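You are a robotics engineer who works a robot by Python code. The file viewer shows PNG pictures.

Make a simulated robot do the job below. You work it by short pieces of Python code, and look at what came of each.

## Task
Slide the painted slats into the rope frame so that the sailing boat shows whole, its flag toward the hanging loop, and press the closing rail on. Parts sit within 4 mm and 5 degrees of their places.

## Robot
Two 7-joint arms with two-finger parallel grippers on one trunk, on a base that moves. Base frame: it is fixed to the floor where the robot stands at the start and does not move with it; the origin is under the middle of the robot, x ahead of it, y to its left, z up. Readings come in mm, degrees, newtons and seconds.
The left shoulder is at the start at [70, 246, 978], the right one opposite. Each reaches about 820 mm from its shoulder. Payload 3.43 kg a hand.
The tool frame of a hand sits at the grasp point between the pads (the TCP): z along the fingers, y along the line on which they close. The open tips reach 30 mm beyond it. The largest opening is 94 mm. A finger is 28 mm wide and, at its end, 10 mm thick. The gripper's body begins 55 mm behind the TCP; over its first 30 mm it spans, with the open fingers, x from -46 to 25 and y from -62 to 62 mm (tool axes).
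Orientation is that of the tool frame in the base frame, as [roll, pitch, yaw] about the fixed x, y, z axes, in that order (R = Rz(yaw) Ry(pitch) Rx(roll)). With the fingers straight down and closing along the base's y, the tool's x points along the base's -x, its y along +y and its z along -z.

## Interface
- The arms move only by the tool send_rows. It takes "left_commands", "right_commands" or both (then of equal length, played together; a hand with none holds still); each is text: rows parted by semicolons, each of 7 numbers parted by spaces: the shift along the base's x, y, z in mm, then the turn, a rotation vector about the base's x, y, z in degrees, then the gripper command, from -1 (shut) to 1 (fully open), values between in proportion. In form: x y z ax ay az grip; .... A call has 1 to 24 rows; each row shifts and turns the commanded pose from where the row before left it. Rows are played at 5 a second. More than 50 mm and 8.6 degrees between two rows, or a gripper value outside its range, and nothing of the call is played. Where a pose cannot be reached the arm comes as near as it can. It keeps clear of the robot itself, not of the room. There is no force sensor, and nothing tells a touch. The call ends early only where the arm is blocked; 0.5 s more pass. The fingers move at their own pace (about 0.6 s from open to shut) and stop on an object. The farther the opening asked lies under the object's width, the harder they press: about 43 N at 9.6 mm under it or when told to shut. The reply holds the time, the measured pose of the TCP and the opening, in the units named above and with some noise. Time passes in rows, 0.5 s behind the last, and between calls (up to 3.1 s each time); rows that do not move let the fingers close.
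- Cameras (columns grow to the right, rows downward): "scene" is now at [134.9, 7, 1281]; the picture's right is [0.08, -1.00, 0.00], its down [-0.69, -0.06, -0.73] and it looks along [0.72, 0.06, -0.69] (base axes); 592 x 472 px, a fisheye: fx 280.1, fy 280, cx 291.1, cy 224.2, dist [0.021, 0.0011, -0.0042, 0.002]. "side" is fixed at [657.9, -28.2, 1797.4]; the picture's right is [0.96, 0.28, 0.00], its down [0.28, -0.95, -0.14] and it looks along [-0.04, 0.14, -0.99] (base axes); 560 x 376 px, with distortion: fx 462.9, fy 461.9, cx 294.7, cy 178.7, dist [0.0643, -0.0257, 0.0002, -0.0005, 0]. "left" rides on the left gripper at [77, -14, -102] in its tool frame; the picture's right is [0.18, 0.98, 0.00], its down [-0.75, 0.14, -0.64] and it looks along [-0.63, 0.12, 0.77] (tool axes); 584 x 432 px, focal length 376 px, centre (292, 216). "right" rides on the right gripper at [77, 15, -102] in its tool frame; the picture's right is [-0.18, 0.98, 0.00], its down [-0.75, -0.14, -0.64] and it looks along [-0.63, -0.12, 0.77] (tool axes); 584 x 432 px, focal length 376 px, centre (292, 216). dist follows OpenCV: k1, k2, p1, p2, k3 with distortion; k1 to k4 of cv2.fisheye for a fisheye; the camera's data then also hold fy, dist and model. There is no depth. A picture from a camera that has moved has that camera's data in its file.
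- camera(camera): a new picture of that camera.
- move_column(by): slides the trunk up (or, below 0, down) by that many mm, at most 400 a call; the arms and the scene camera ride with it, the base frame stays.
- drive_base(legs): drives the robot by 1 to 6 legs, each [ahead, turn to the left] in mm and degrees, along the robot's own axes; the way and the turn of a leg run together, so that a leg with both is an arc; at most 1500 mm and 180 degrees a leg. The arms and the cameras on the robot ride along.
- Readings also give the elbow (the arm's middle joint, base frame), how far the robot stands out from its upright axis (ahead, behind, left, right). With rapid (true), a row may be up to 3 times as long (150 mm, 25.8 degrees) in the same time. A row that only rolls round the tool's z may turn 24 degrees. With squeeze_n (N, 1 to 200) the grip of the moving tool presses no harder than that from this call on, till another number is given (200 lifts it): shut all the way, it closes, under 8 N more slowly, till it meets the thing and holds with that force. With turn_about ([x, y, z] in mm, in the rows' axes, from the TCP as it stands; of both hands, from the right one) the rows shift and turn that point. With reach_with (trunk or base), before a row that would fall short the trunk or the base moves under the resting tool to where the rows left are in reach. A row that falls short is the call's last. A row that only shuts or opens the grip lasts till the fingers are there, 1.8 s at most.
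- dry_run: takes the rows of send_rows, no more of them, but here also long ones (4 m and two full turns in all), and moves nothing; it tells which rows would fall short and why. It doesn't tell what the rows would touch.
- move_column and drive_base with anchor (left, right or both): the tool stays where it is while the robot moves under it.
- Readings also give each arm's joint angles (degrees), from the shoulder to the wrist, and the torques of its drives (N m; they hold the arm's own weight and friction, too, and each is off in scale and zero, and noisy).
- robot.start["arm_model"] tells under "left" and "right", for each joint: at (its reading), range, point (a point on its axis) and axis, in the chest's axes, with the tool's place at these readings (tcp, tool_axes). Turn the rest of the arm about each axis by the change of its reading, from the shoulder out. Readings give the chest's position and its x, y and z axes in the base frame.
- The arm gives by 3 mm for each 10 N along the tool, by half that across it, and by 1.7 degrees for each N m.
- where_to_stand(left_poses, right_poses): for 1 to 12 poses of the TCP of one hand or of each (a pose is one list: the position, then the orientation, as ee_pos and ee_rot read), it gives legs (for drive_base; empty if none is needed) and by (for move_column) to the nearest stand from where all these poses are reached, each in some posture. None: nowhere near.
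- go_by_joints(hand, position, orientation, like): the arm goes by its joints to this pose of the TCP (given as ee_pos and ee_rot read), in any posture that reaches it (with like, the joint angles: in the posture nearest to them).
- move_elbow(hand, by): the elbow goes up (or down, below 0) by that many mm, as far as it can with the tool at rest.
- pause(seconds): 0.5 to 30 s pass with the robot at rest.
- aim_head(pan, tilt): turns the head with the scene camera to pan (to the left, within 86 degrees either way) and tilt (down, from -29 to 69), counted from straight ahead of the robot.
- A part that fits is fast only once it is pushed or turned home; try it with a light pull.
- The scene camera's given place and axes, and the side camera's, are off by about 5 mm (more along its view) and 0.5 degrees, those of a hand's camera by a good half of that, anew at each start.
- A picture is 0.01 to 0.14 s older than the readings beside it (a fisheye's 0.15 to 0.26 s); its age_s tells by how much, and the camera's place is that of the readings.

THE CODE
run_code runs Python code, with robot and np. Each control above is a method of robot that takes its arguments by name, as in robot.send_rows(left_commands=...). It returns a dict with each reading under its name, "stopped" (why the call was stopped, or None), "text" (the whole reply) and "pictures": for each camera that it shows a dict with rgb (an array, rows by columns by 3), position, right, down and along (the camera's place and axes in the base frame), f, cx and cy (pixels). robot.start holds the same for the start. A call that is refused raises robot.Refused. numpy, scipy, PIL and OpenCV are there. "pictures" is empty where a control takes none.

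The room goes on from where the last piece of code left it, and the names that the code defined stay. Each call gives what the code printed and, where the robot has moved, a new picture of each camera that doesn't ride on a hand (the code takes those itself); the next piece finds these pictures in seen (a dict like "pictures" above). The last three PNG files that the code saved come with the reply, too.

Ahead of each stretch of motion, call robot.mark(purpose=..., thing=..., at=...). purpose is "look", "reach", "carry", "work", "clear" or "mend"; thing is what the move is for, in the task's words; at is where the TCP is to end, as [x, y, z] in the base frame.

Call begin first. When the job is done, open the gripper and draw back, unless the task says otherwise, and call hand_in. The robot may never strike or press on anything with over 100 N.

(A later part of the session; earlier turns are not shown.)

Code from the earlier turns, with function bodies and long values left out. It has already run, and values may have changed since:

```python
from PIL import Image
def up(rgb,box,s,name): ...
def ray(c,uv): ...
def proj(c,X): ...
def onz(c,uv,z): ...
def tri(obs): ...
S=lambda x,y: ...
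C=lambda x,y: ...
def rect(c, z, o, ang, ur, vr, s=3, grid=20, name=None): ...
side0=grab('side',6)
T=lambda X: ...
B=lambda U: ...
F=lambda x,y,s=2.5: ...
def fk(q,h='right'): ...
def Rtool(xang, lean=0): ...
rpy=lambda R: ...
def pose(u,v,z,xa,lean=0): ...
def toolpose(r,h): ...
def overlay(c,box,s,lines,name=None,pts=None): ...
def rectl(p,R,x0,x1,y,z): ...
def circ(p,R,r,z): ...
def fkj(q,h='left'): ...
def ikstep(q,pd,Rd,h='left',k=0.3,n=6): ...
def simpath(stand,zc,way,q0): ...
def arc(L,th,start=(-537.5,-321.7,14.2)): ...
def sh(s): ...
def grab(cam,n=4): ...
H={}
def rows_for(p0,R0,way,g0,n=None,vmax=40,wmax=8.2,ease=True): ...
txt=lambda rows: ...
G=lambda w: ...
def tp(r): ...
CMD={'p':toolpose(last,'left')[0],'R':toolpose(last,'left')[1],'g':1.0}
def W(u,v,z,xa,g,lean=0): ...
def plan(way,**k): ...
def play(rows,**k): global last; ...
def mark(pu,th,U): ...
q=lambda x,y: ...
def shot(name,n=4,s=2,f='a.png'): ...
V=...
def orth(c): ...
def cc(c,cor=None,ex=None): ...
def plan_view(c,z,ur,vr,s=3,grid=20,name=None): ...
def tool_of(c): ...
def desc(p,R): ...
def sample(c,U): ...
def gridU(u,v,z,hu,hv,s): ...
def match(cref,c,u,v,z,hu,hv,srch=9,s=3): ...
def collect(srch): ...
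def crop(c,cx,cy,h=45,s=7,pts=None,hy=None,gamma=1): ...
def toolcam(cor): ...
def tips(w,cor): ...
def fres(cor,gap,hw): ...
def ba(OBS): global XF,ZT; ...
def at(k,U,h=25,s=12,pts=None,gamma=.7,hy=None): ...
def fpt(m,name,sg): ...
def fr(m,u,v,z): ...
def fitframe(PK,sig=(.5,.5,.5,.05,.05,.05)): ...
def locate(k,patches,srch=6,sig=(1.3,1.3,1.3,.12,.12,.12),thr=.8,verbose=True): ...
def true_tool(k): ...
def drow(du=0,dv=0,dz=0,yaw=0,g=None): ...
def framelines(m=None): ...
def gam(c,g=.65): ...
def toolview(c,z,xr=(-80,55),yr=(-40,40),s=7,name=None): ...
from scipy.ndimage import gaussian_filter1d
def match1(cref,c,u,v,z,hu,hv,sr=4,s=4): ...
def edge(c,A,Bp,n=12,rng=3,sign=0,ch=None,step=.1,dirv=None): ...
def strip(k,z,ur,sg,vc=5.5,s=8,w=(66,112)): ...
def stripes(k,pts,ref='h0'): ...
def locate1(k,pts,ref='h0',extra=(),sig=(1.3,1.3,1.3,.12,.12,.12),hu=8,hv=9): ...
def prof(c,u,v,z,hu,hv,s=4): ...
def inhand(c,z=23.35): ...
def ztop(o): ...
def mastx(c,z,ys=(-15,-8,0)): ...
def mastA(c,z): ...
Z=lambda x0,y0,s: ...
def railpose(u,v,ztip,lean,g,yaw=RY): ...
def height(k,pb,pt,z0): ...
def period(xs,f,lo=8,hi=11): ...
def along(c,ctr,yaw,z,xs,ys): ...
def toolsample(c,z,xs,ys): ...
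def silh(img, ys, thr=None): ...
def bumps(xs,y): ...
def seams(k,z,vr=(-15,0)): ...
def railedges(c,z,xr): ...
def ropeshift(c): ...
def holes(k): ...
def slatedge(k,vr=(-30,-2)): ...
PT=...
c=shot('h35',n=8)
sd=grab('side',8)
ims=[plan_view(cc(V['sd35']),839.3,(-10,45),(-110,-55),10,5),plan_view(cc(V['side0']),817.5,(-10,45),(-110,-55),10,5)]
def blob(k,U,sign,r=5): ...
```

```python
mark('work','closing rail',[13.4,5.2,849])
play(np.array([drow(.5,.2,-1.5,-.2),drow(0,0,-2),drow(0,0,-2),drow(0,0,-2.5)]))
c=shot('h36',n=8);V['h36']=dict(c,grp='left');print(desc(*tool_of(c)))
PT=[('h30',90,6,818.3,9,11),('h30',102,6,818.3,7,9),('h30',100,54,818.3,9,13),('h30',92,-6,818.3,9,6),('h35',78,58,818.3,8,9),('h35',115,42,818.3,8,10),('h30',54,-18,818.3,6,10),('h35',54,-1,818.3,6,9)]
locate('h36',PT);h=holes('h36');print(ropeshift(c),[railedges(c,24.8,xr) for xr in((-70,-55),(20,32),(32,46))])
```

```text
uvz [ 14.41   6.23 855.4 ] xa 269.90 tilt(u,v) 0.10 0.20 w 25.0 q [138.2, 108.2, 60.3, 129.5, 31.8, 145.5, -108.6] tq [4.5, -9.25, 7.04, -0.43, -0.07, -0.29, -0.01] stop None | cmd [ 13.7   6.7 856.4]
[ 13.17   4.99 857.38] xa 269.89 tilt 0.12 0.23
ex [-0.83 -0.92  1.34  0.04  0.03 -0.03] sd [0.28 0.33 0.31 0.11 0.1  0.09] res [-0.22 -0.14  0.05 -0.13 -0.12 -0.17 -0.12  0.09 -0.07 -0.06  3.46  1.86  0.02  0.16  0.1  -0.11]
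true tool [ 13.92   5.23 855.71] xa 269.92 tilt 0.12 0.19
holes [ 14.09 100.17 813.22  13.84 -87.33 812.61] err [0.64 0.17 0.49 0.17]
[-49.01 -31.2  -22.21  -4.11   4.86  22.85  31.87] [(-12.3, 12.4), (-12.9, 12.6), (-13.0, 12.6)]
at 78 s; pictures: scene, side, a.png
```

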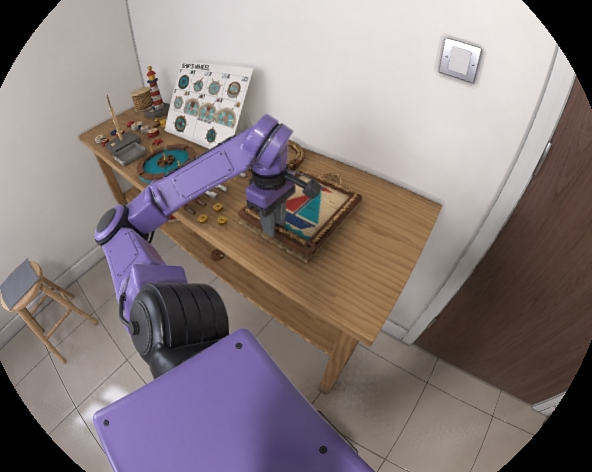

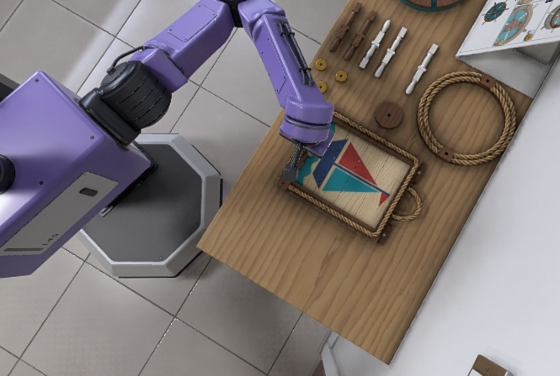

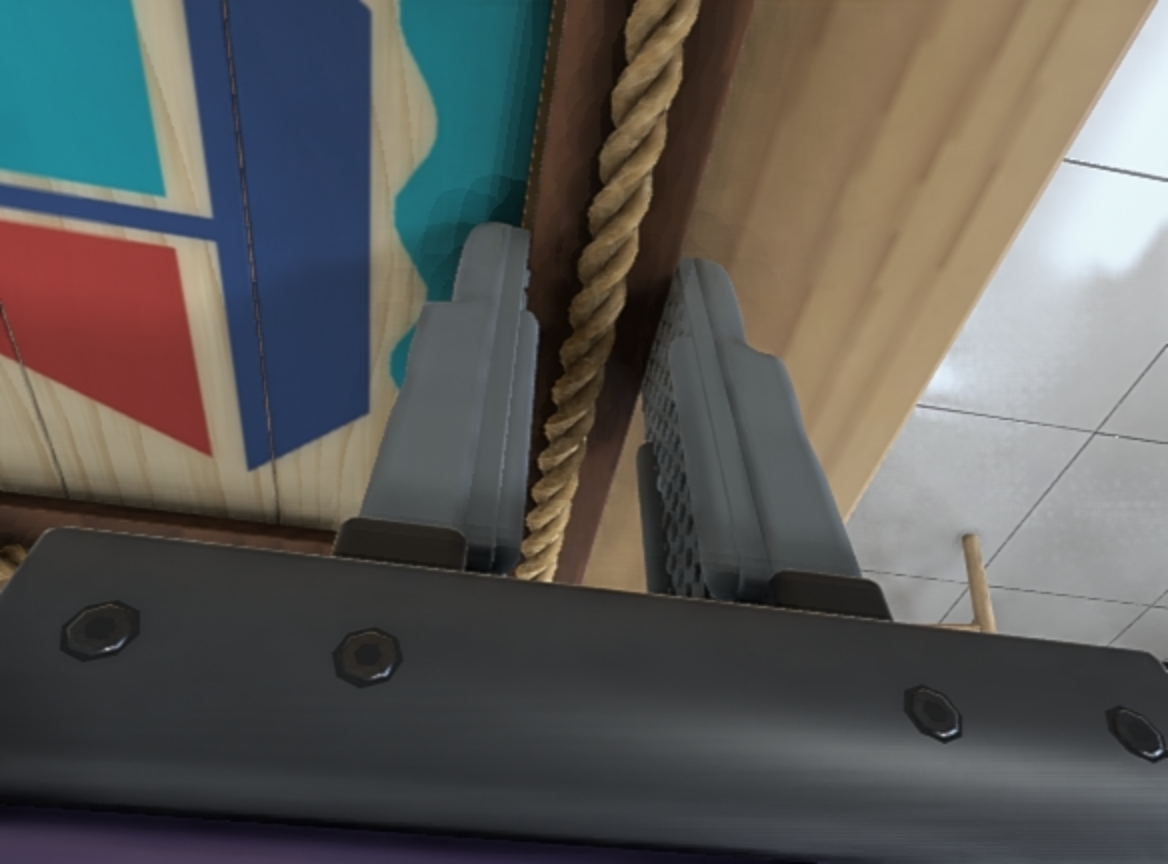

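```python
play(np.array([drow(-.2,0,-3),drow(0,0,-3),drow(0,0,-2.5),drow(0,0,-2.3),drow(0,0,-2)]))
c=shot('h37',n=8);V['h37']=dict(c,grp='left');print(desc(*tool_of(c)))
PT=[('h30',90,6,818.3,9,11),('h30',100,6,818.3,6,9),('h30',100,54,818.3,9,13),('h30',92,-5,818.3,8,6),('h35',78,58,818.3,8,9),('h30',54,-16,818.3,6,10),('h35',54,-1,818.3,6,9)]
locate('h37',PT);h=holes('h37');print(ropeshift(c),[railedges(c,24.8,xr) for xr in((-70,-55),(20,32),(32,46))])
```

```text
uvz [ 13.56   7.15 850.  ] xa 269.80 tilt(u,v) 1.00 0.20 w 25.0 q [138.5, 109.3, 59.1, 130.1, 31.7, 143.4, -107.6] tq [0.91, -7.61, 2.26, 0.02, 0.4, 0.08, 0.06] stop None | cmd [ 13.5   6.7 843.6]
[ 13.34   5.44 850.57] xa 269.89 tilt 0.94 0.14
ex [-0.1  -0.97  0.7   0.01  0.03 -0.03] sd [0.26 0.3  0.3  0.1  0.1  0.09] res [-0.11 -0.14  0.03 -0.14  0.07  0.1   0.04  0.27 -0.    0.   -0.05  0.08  0.02 -0.15]
true tool [ 13.46   5.14 849.4 ] xa 269.93 tilt 0.94 0.13
holes [ 14.23 100.04 806.82  13.99 -87.46 806.4 ] err [0.78 0.04 0.64 0.04]
[-48.86 -31.   -22.01  -4.07   4.91  22.86  31.83] [(-14.0, 12.4), (-13.0, 12.5), (-13.0, 12.6)]
at 79 s; pictures: scene, side, a.png
```

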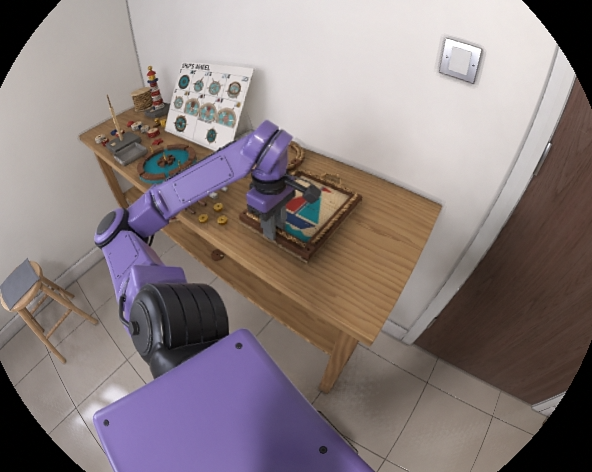

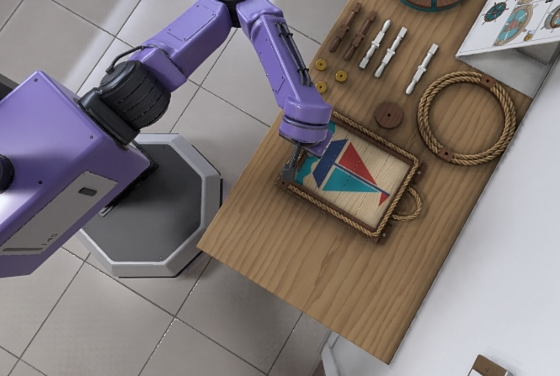

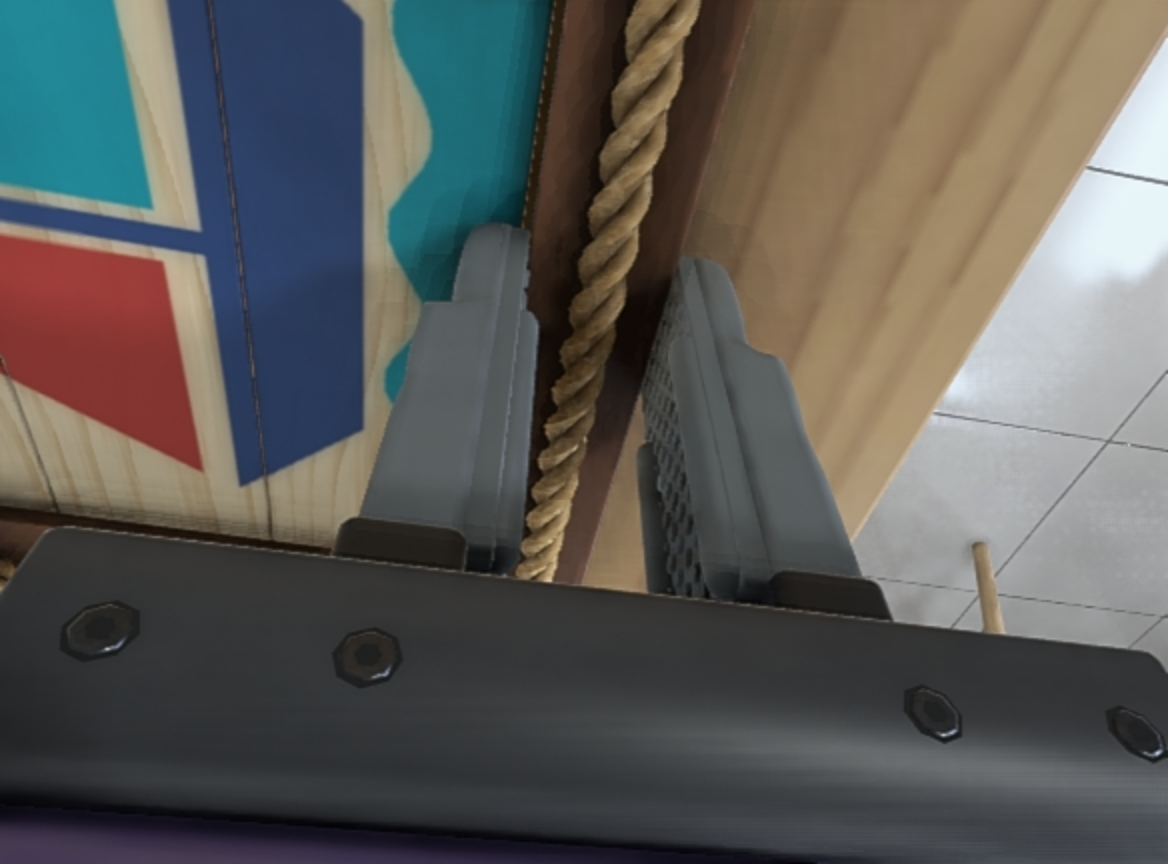

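```python
play(np.array([drow(0,0,3.5),drow(0,0,3.5),drow(0,0,2.2)]))
c=shot('h38',n=8);V['h38']=dict(c,grp='left');print(desc(*tool_of(c)))
locate('h38',PT);h=holes('h38');print(ropeshift(c))
```

```text
uvz [ 13.83   6.9  851.8 ] xa 269.90 tilt(u,v) 0.10 0.10 w 25.0 q [138.1, 108.4, 59.8, 129.6, 32.0, 144.6, -108.2] tq [5.42, -9.58, 6.91, -0.25, 0.11, -0.11, 0.08] stop None | cmd [ 13.5   6.7 852.8]
[ 13.84   5.   853.37] xa 269.85 tilt 0.05 0.06
ex [-0.14 -0.58  0.88  0.    0.02 -0.01] sd [0.27 0.31 0.3  0.1  0.1  0.09] res [-0.11 -0.15  0.07 -0.12  0.01 -0.02  0.04  0.29  0.02  0.12 -0.07  0.09  0.05 -0.18]
true tool [ 13.92   5.13 852.33] xa 269.86 tilt 0.04 0.06
holes [ 14.12  99.97 809.62  13.67 -87.53 809.43] err [ 0.67 -0.03  0.32 -0.03]
[-48.87 -31.23 -22.31  -4.06   4.88  22.86  31.88]
at 80 s; pictures: scene, side, a.png
```

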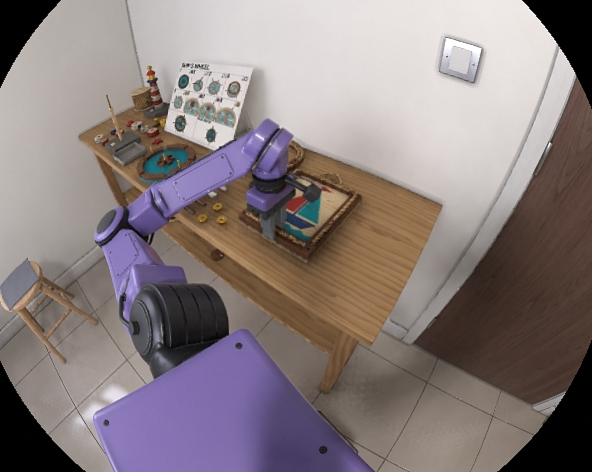

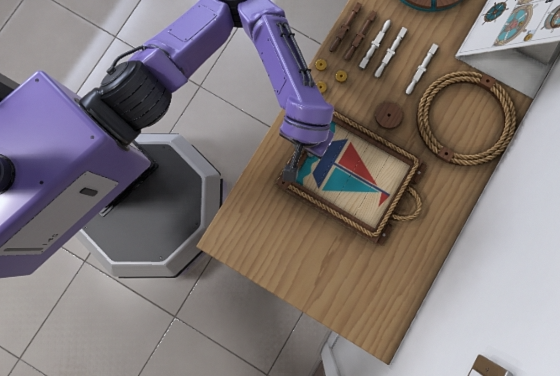

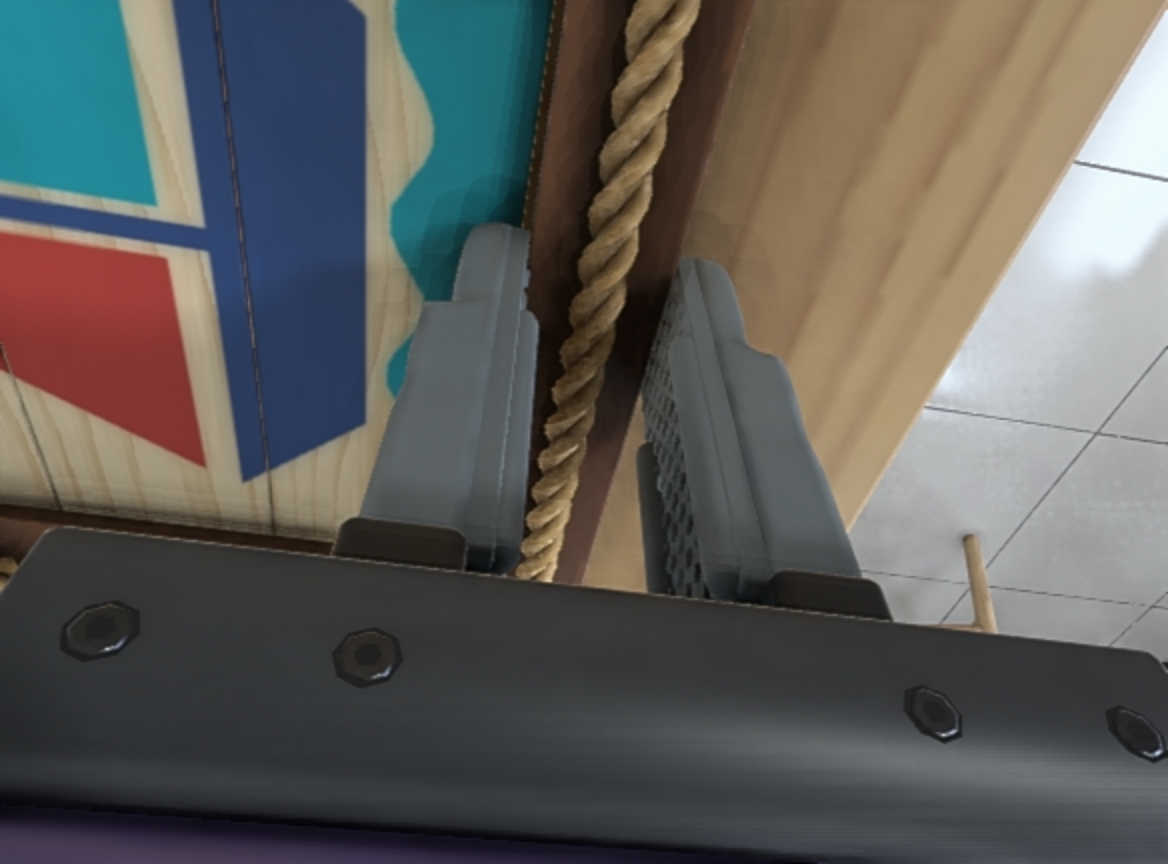

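```python
mark('mend','closing rail',[13.5,5.2,852])
play(np.array([drow(0,0,-2.6),drow(g=G(30))]))
c=shot('h39',n=6,f='b.png');V['h39']=dict(c,grp='left');locate('h39',PT);print(ropeshift(c))
play(np.array([drow(0,0,2.3),drow(g=-1)]))
c=shot('h40',n=8);V['h40']=dict(c,grp='left');print(desc(*tool_of(c)))
locate('h40',PT);print(ropeshift(c))
```

```text
uvz [ 12.98   5.76 848.7 ] xa 270.00 tilt(u,v) 0.10 0.10 w 29.7 q [138.1, 108.7, 59.4, 129.8, 32.0, 144.2, -107.8] tq [4.56, -8.38, 6.73, 0.2, 0.08, 0.0, 0.05] stop None | cmd [ 13.5   6.7 850.2]
ex [ 0.49 -1.08  1.09  0.04  0.04  0.05] sd [0.28 0.33 0.33 0.11 0.1  0.1 ] res [-0.15 -0.24  0.   -0.22  0.06 -0.15 -0.02  0.21  0.1   0.17 -0.13  0.44  0.21 -0.12]
true tool [ 13.38   4.78 849.91] xa 269.99 tilt 0.08 0.11
[-48.83 -30.99 -22.11  -4.2    4.72  22.69  31.63]
uvz [ 13.93   6.1  851.6 ] xa 270.00 tilt(u,v) 0.00 0.10 w 25.1 q [138.1, 108.5, 59.8, 129.7, 32.0, 144.6, -108.0] tq [4.64, -9.68, 7.16, -0.17, 0.05, -0.06, 0.08] stop None | cmd [ 13.5   6.7 852.5]
[ 12.98   5.7  851.99] xa 269.92 tilt -0.03 0.21
ex [-0.48 -0.82 -0.16  0.08  0.05 -0.05] sd [0.29 0.36 0.31 0.12 0.11 0.09] res [-0.19 -0.15 -0.03 -0.11  0.16 -0.05 -0.1   0.28  0.14  0.05 -0.05  0.2   0.12 -0.18]
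true tool [ 13.52   4.93 851.49] xa 269.99 tilt -0.02 0.13
[-47.56 -30.26 -21.23  -3.32   5.48  23.26  32.07]
at 82 s; pictures: scene, side, b.png, a.png
```

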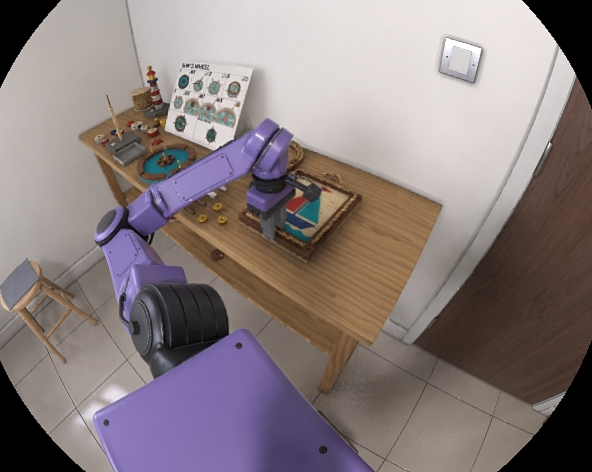

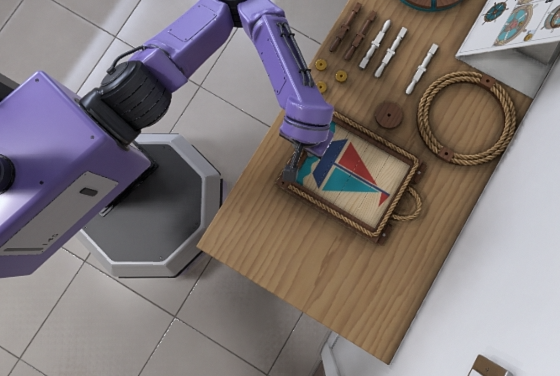

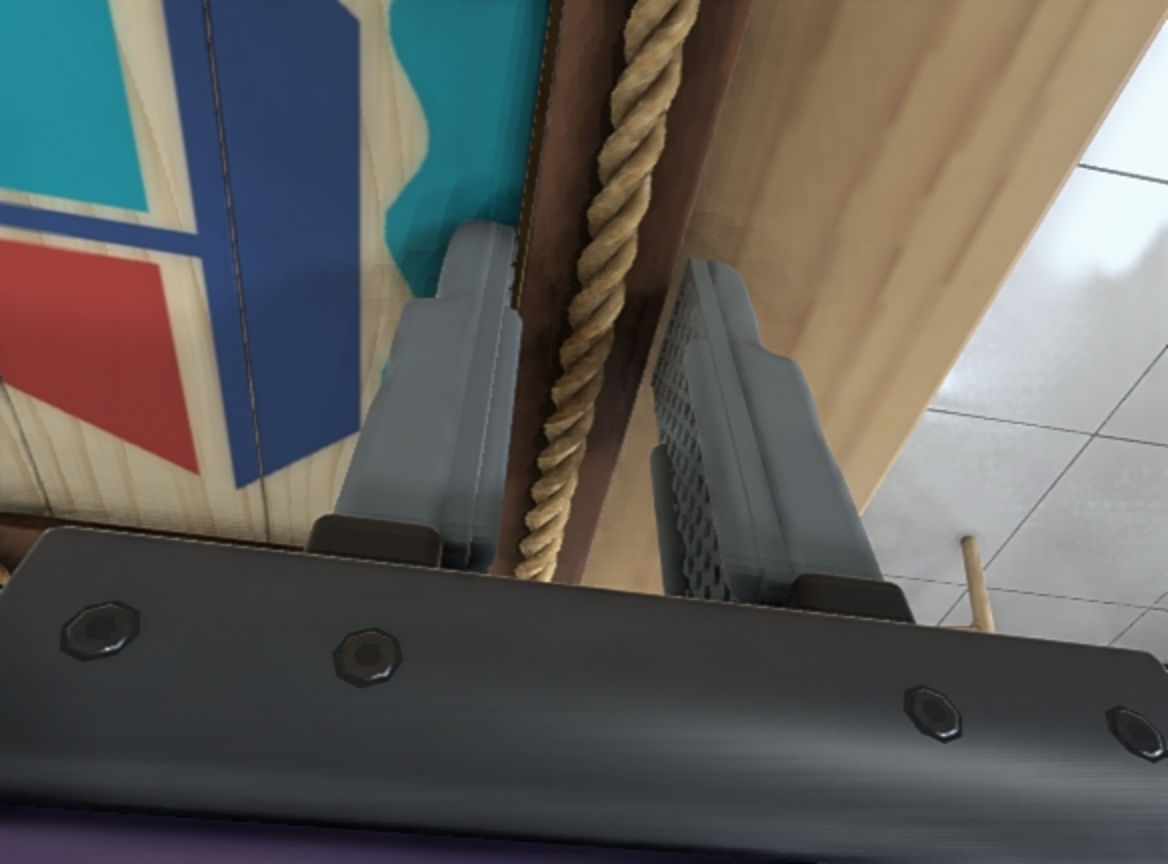

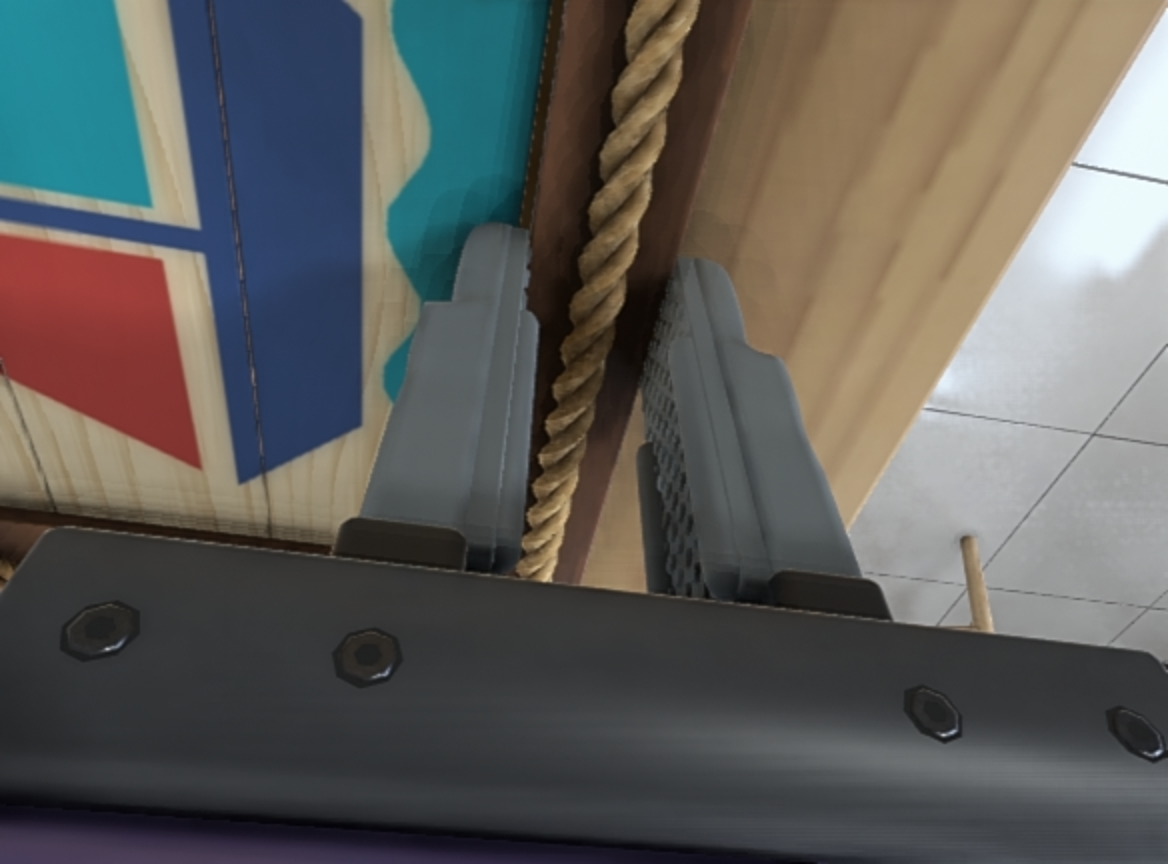

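```python
mark('work','closing rail',[13.5,5.2,851])
play(np.array([drow(0,0,-2.5),drow(0,0,-2.5),drow(0,0,-2.5),drow(0,0,-2.2)]))
c=shot('h41',n=8);V['h41']=dict(c,grp='left');print(desc(*tool_of(c)))
locate('h41',PT);print(ropeshift(c))
```

```text
uvz [ 14.05   6.03 851.1 ] xa 270.00 tilt(u,v) 0.40 0.10 w 25.1 q [138.2, 108.6, 59.3, 129.6, 32.1, 143.7, -107.6] tq [-0.18, -5.83, 0.52, 0.7, 0.45, 0.04, 0.12] stop None | cmd [ 13.5   6.7 842.8]
[ 13.24   5.08 851.89] xa 269.99 tilt 0.38 0.21
ex [-0.31 -0.64  0.37  0.04  0.02 -0.  ] sd [0.27 0.32 0.3  0.11 0.1  0.09] res [-0.16 -0.16  0.02 -0.13  0.07 -0.08 -0.06  0.27  0.08  0.07 -0.03  0.19  0.09 -0.13]
true tool [ 13.56   4.81 851.14] xa 270.00 tilt 0.37 0.16
[-47.61 -29.92 -21.1   -3.34   5.44  23.18  32.07]
at 83 s; pictures: scene, side, a.png
```

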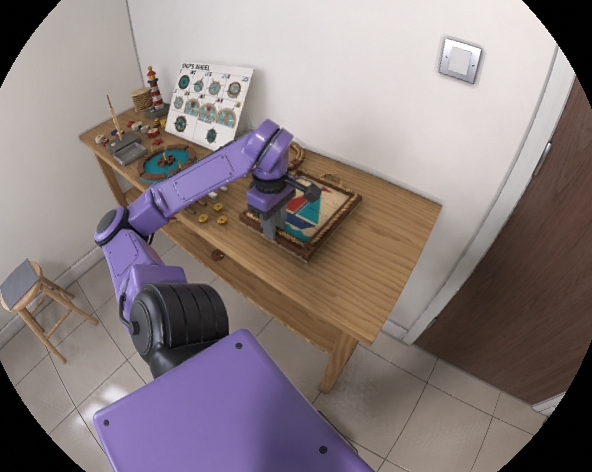

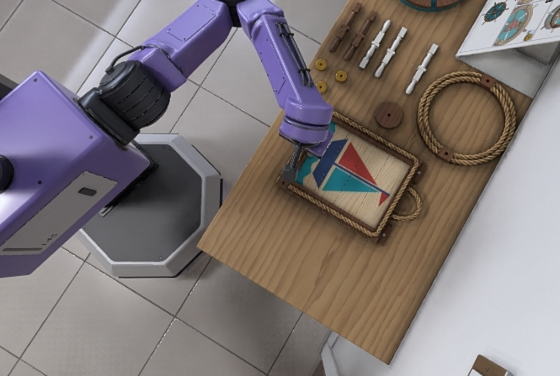

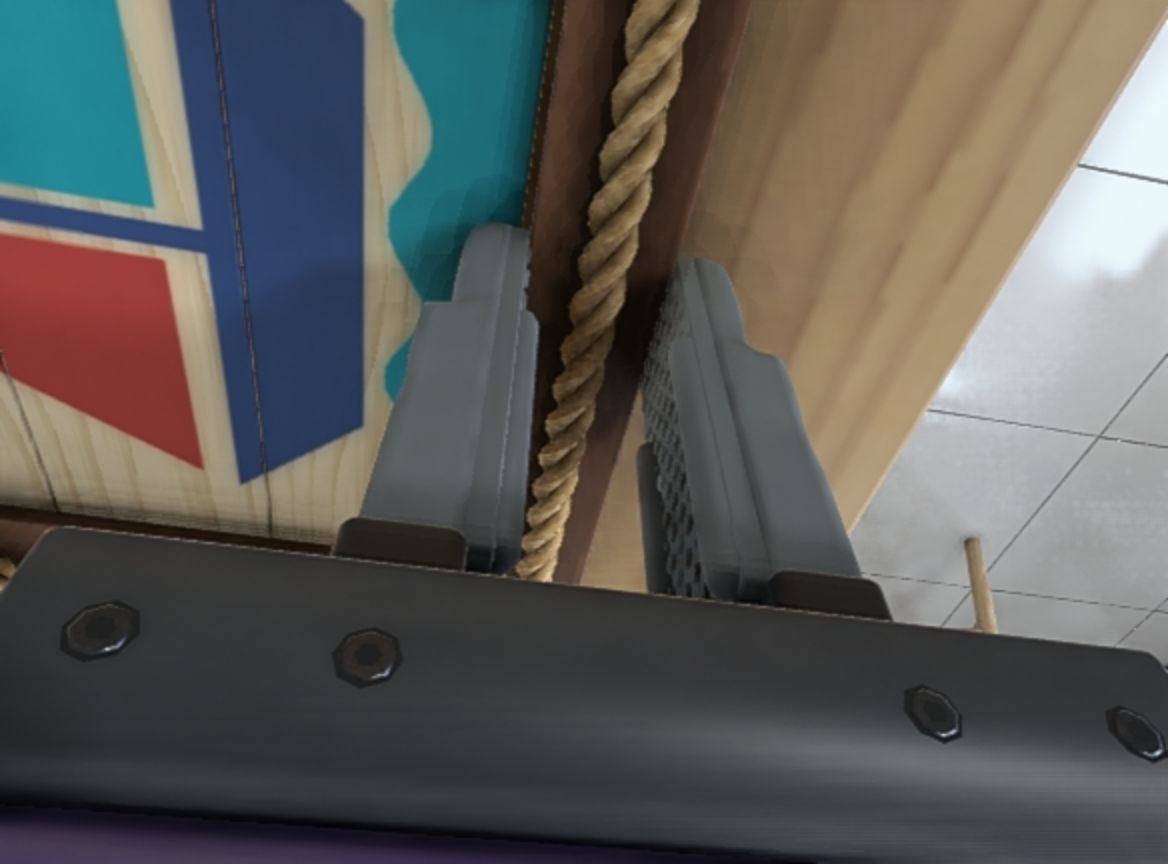

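```python
play(np.array([drow(0,0,4.5),drow(0,0,4.5),drow(0,0,2.6)]))
c=shot('h42',n=8);V['h42']=dict(c,grp='left');print(desc(*tool_of(c)))
locate('h42',PT);print(ropeshift(c))
```

```text
uvz [ 13.17   7.05 851.7 ] xa 269.90 tilt(u,v) 0.10 0.10 w 25.1 q [137.6, 108.4, 60.4, 129.7, 32.1, 144.9, -108.4] tq [6.02, -9.8, 7.79, -0.22, 0.11, -0.1, 0.15] stop None | cmd [ 13.5   6.7 854.4]
[ 13.97   6.64 853.79] xa 269.78 tilt 0.08 0.23
ex [ 0.41 -2.64  0.58  0.08  0.12 -0.19] sd [0.38 0.39 0.37 0.13 0.15 0.13] res [-0.16 -0.07  0.01  0.01  0.1  -0.   -0.06  0.42  0.13 -0.04 -0.06  0.01  0.1  -0.28]
true tool [ 13.67   4.78 851.54] xa 270.00 tilt 0.13 0.16
[-47.65 -30.5  -21.13  -3.36   5.41  23.2   32.07]
at 84 s; pictures: scene, side, a.png
```

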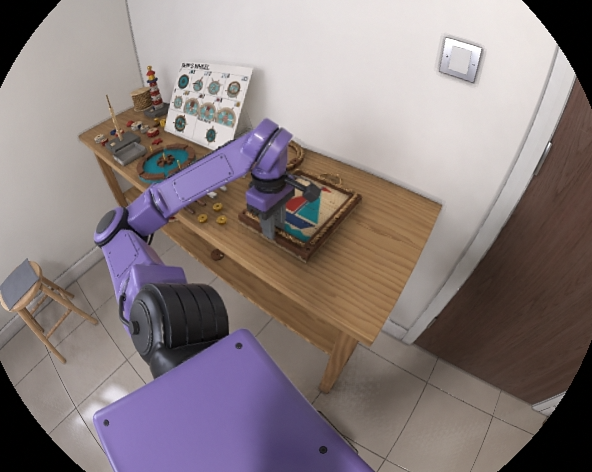

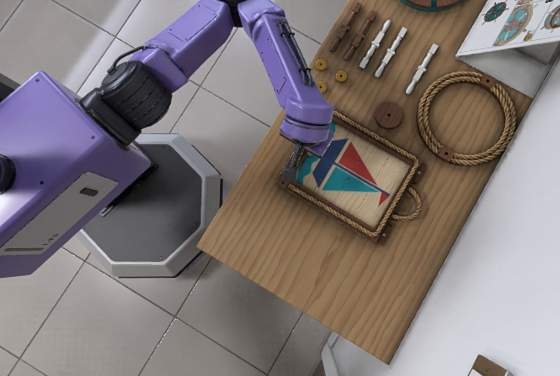

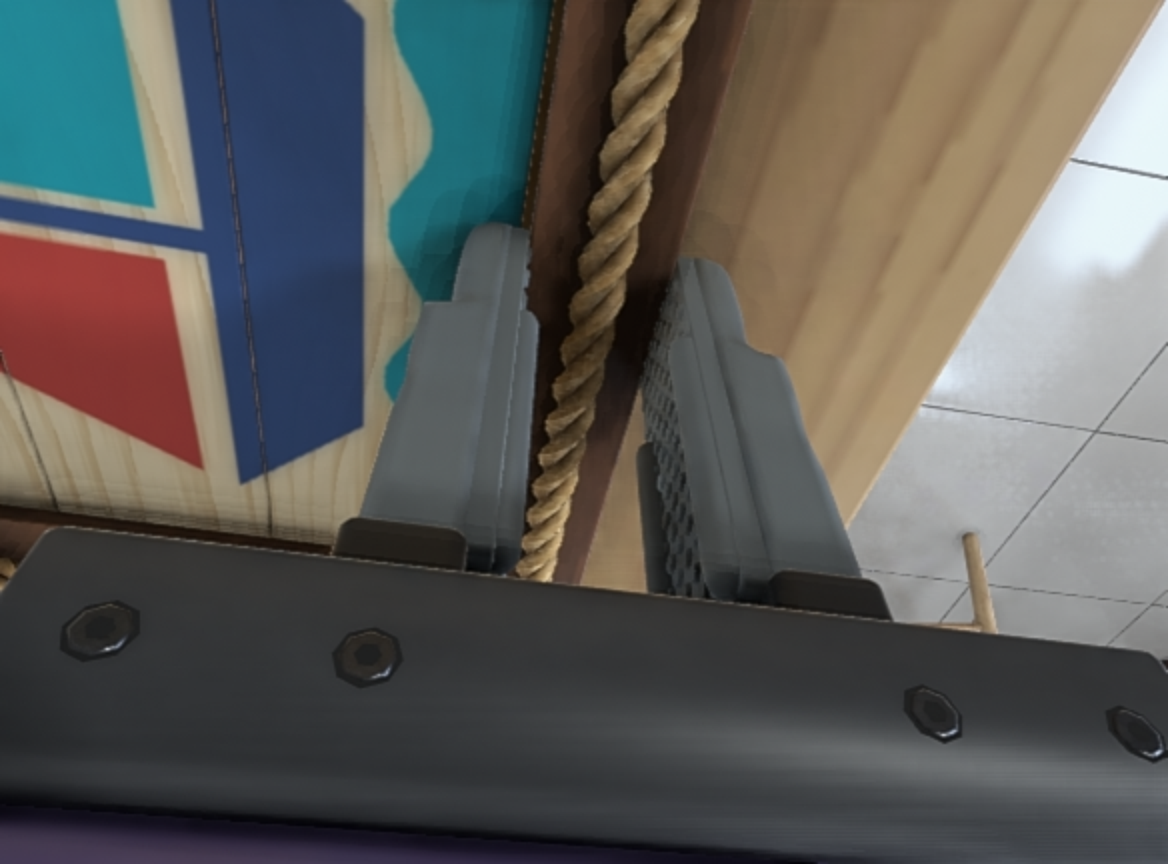

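```python
mark('clear','closing rail',[-45,-140,985])
play(np.array([drow(0,0,-2,g=G(40)),drow(g=G(44))]))
a=np.array([drow(0,0,10),drow(0,0,24,g=G(55))]);p1=CMD['p']+a[:,:3].sum(0)
b=rows_for(p1,CMD['R'],[W(0,-25,930,270,G(80)),W(-45,-140,985,270,1)],G(55),vmax=36)
rows=np.vstack([a,b]);dr=robot.dry_run(left_commands=txt(rows))['text'];print(dr)
if 'every row' in dr: play(rows)
c=shot('h43',n=6);V['h43']=dict(c,grp='left')
sd=grab('side',6);V['sdE']=dict(sd,grp='side',ex=V['side0']['ex']);sc=grab('scene',6);V['scE']=dict(sc,grp='scene',ex=V['scene1']['ex'])
plan_view(cc(V['sdE']),820,(-30,310),(-120,170),3.2,name='b.png');up(sc['rgb'],(225,155,385,275),7,'c.png')
```

```text
uvz [ 13.2    6.95 852.  ] xa 269.90 tilt(u,v) 0.10 0.10 w 43.8 q [137.6, 108.3, 60.4, 129.5, 32.1, 144.7, -108.3] tq [5.29, -8.49, 6.77, -0.18, 0.07, -0.11, 0.08] stop None | cmd [ 13.5   6.7 852.4]
every row is in reach
uvz [ -45.44 -140.85  984.2 ] xa 269.90 tilt(u,v) 0.00 0.20 w 93.1 q [143.2, 77.1, 75.1, 132.2, 70.3, 140.4, -70.4] tq [5.91, -6.09, 5.95, -4.1, 0.11, -0.12, 0.07] stop None | cmd [ -45. -140.  985.]
at 86 s; pictures: scene, side, a.png, b.png, c.png
```

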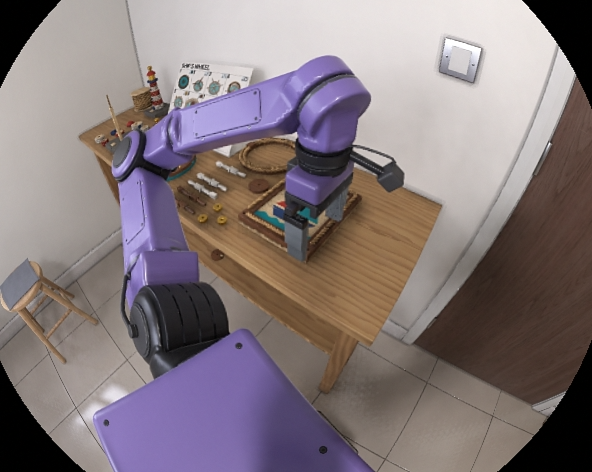

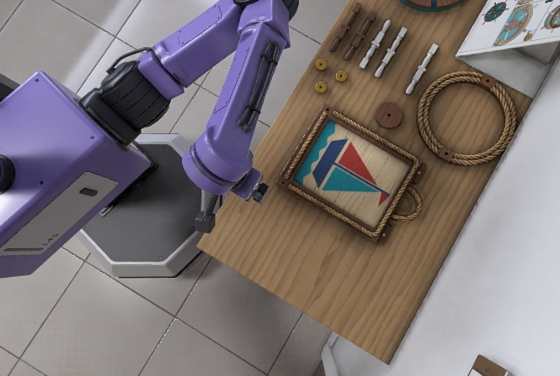

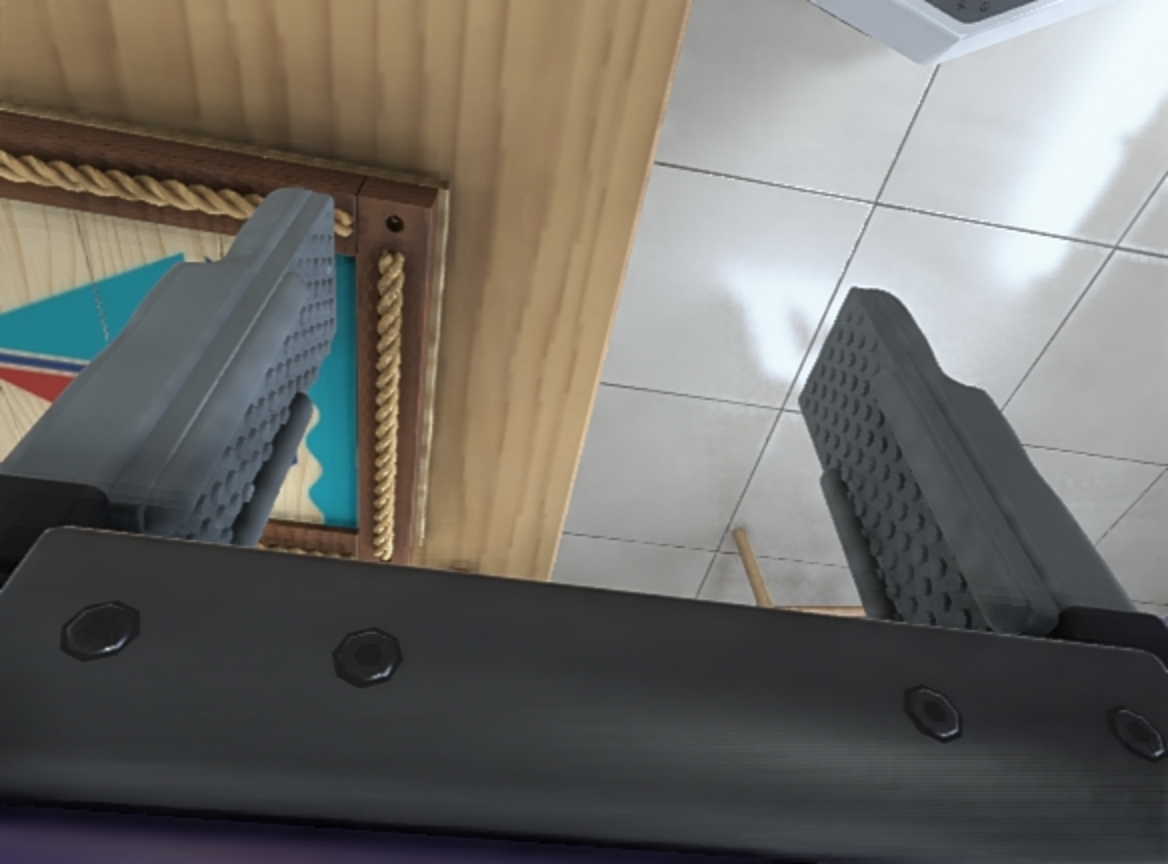

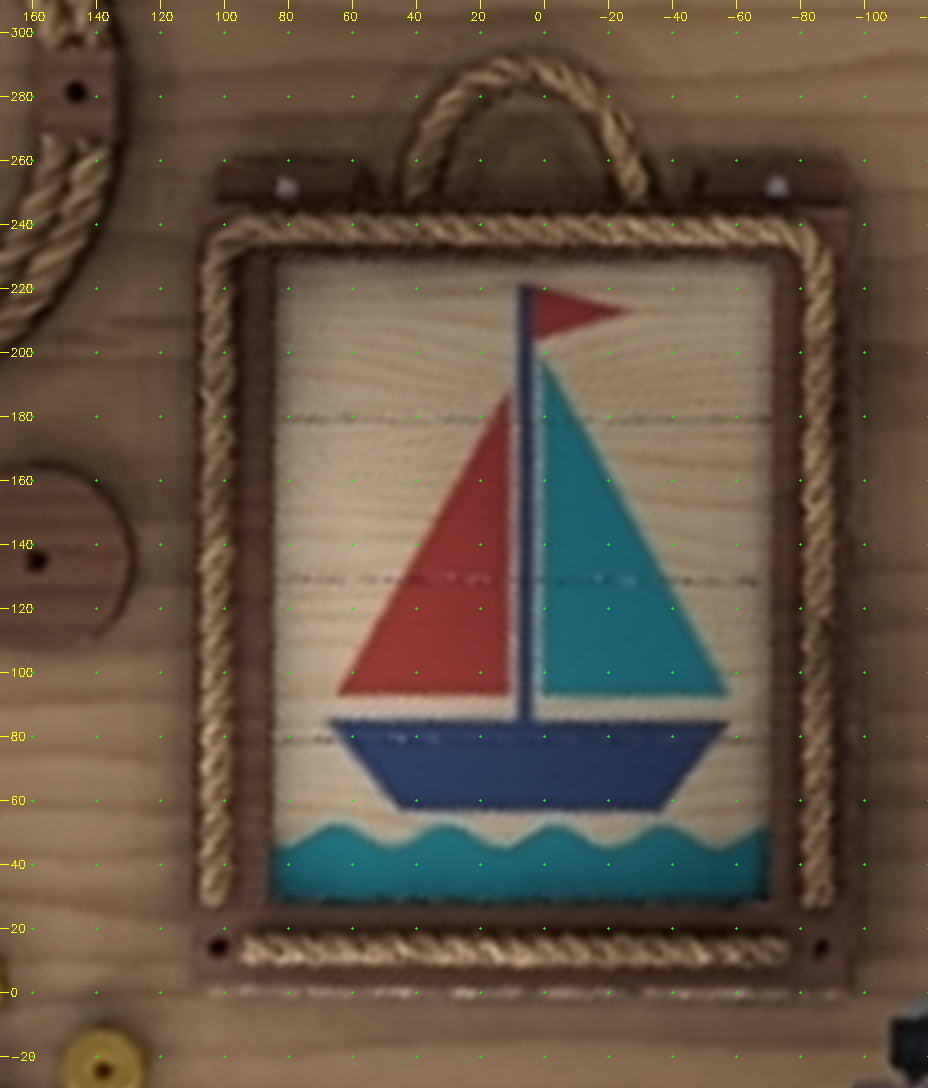

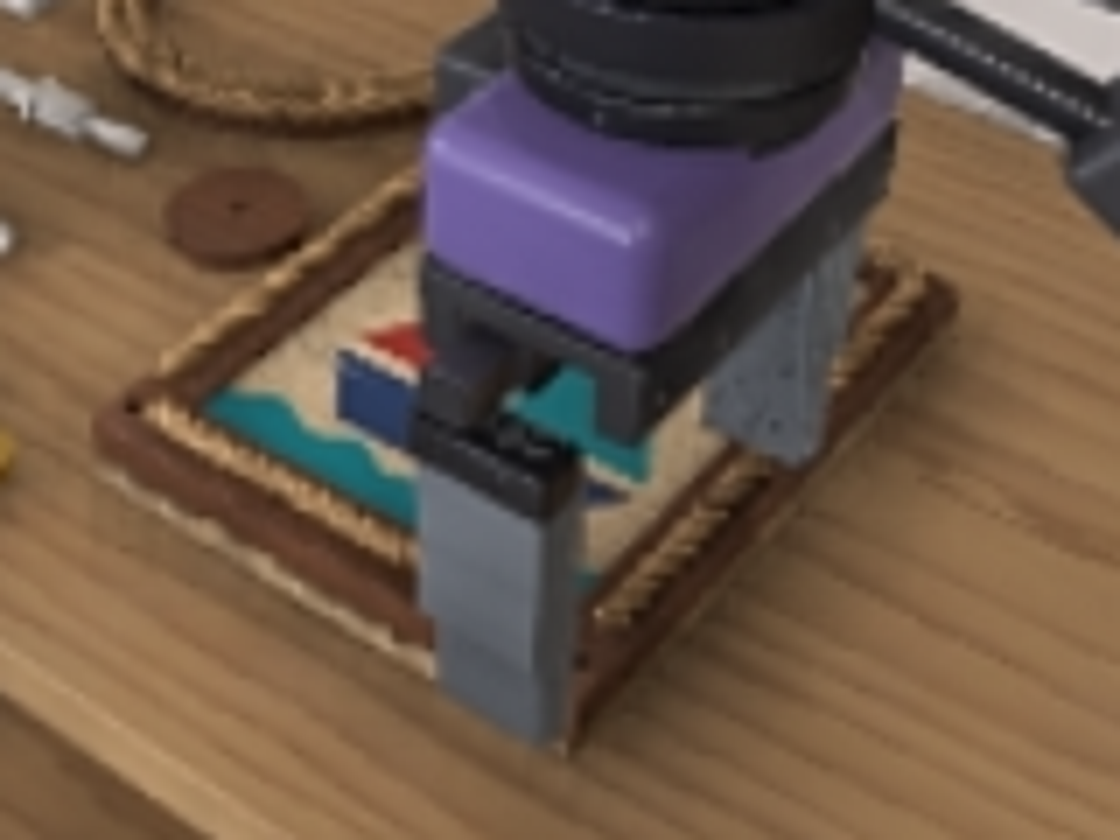

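```python
Image.fromarray(crop(H['h43'],190,110,45,11,hy=35,gamma=.7)).save('a.png')
Image.fromarray(np.hstack([np.array(Image.fromarray(x['rgb']).crop((290,0,560,190)).resize((675,475),Image.BICUBIC)) for x in(side0,sd)])).save('b.png')
```

```text
at 86 s; pictures: a.png, b.png
```

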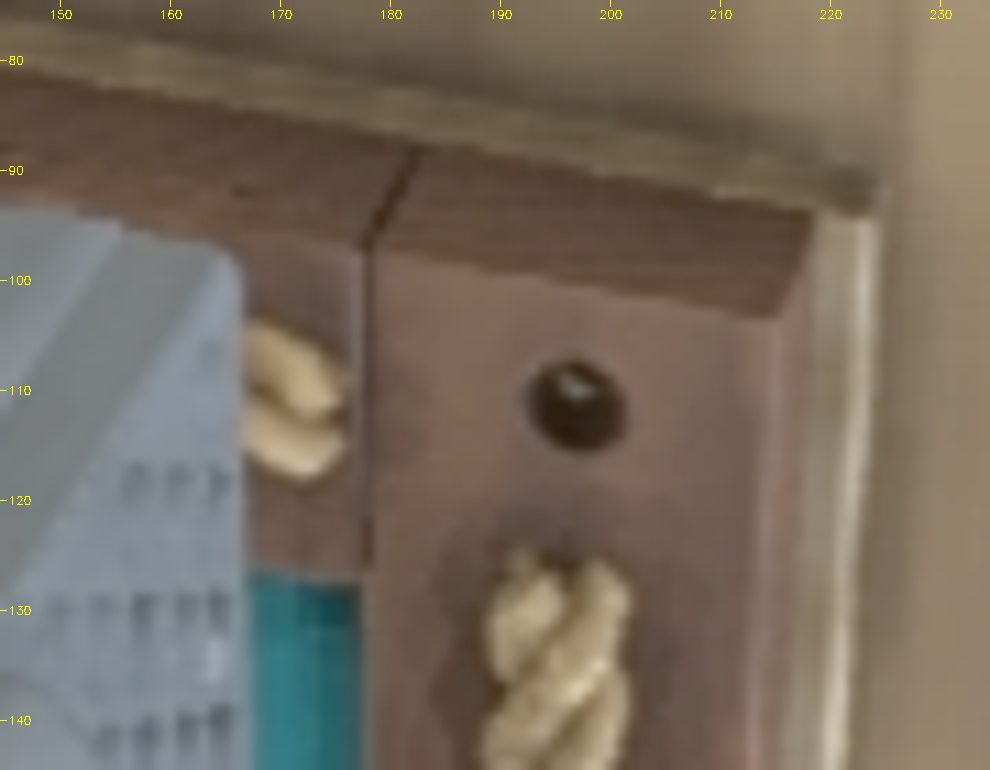

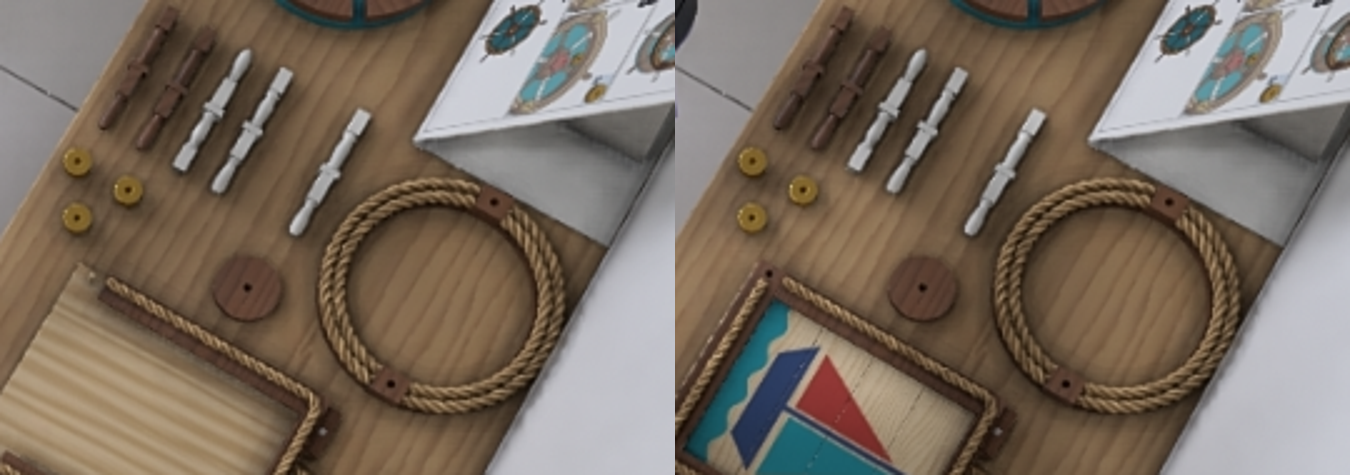

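Request:
hand_in()

```text
Handed in.
```

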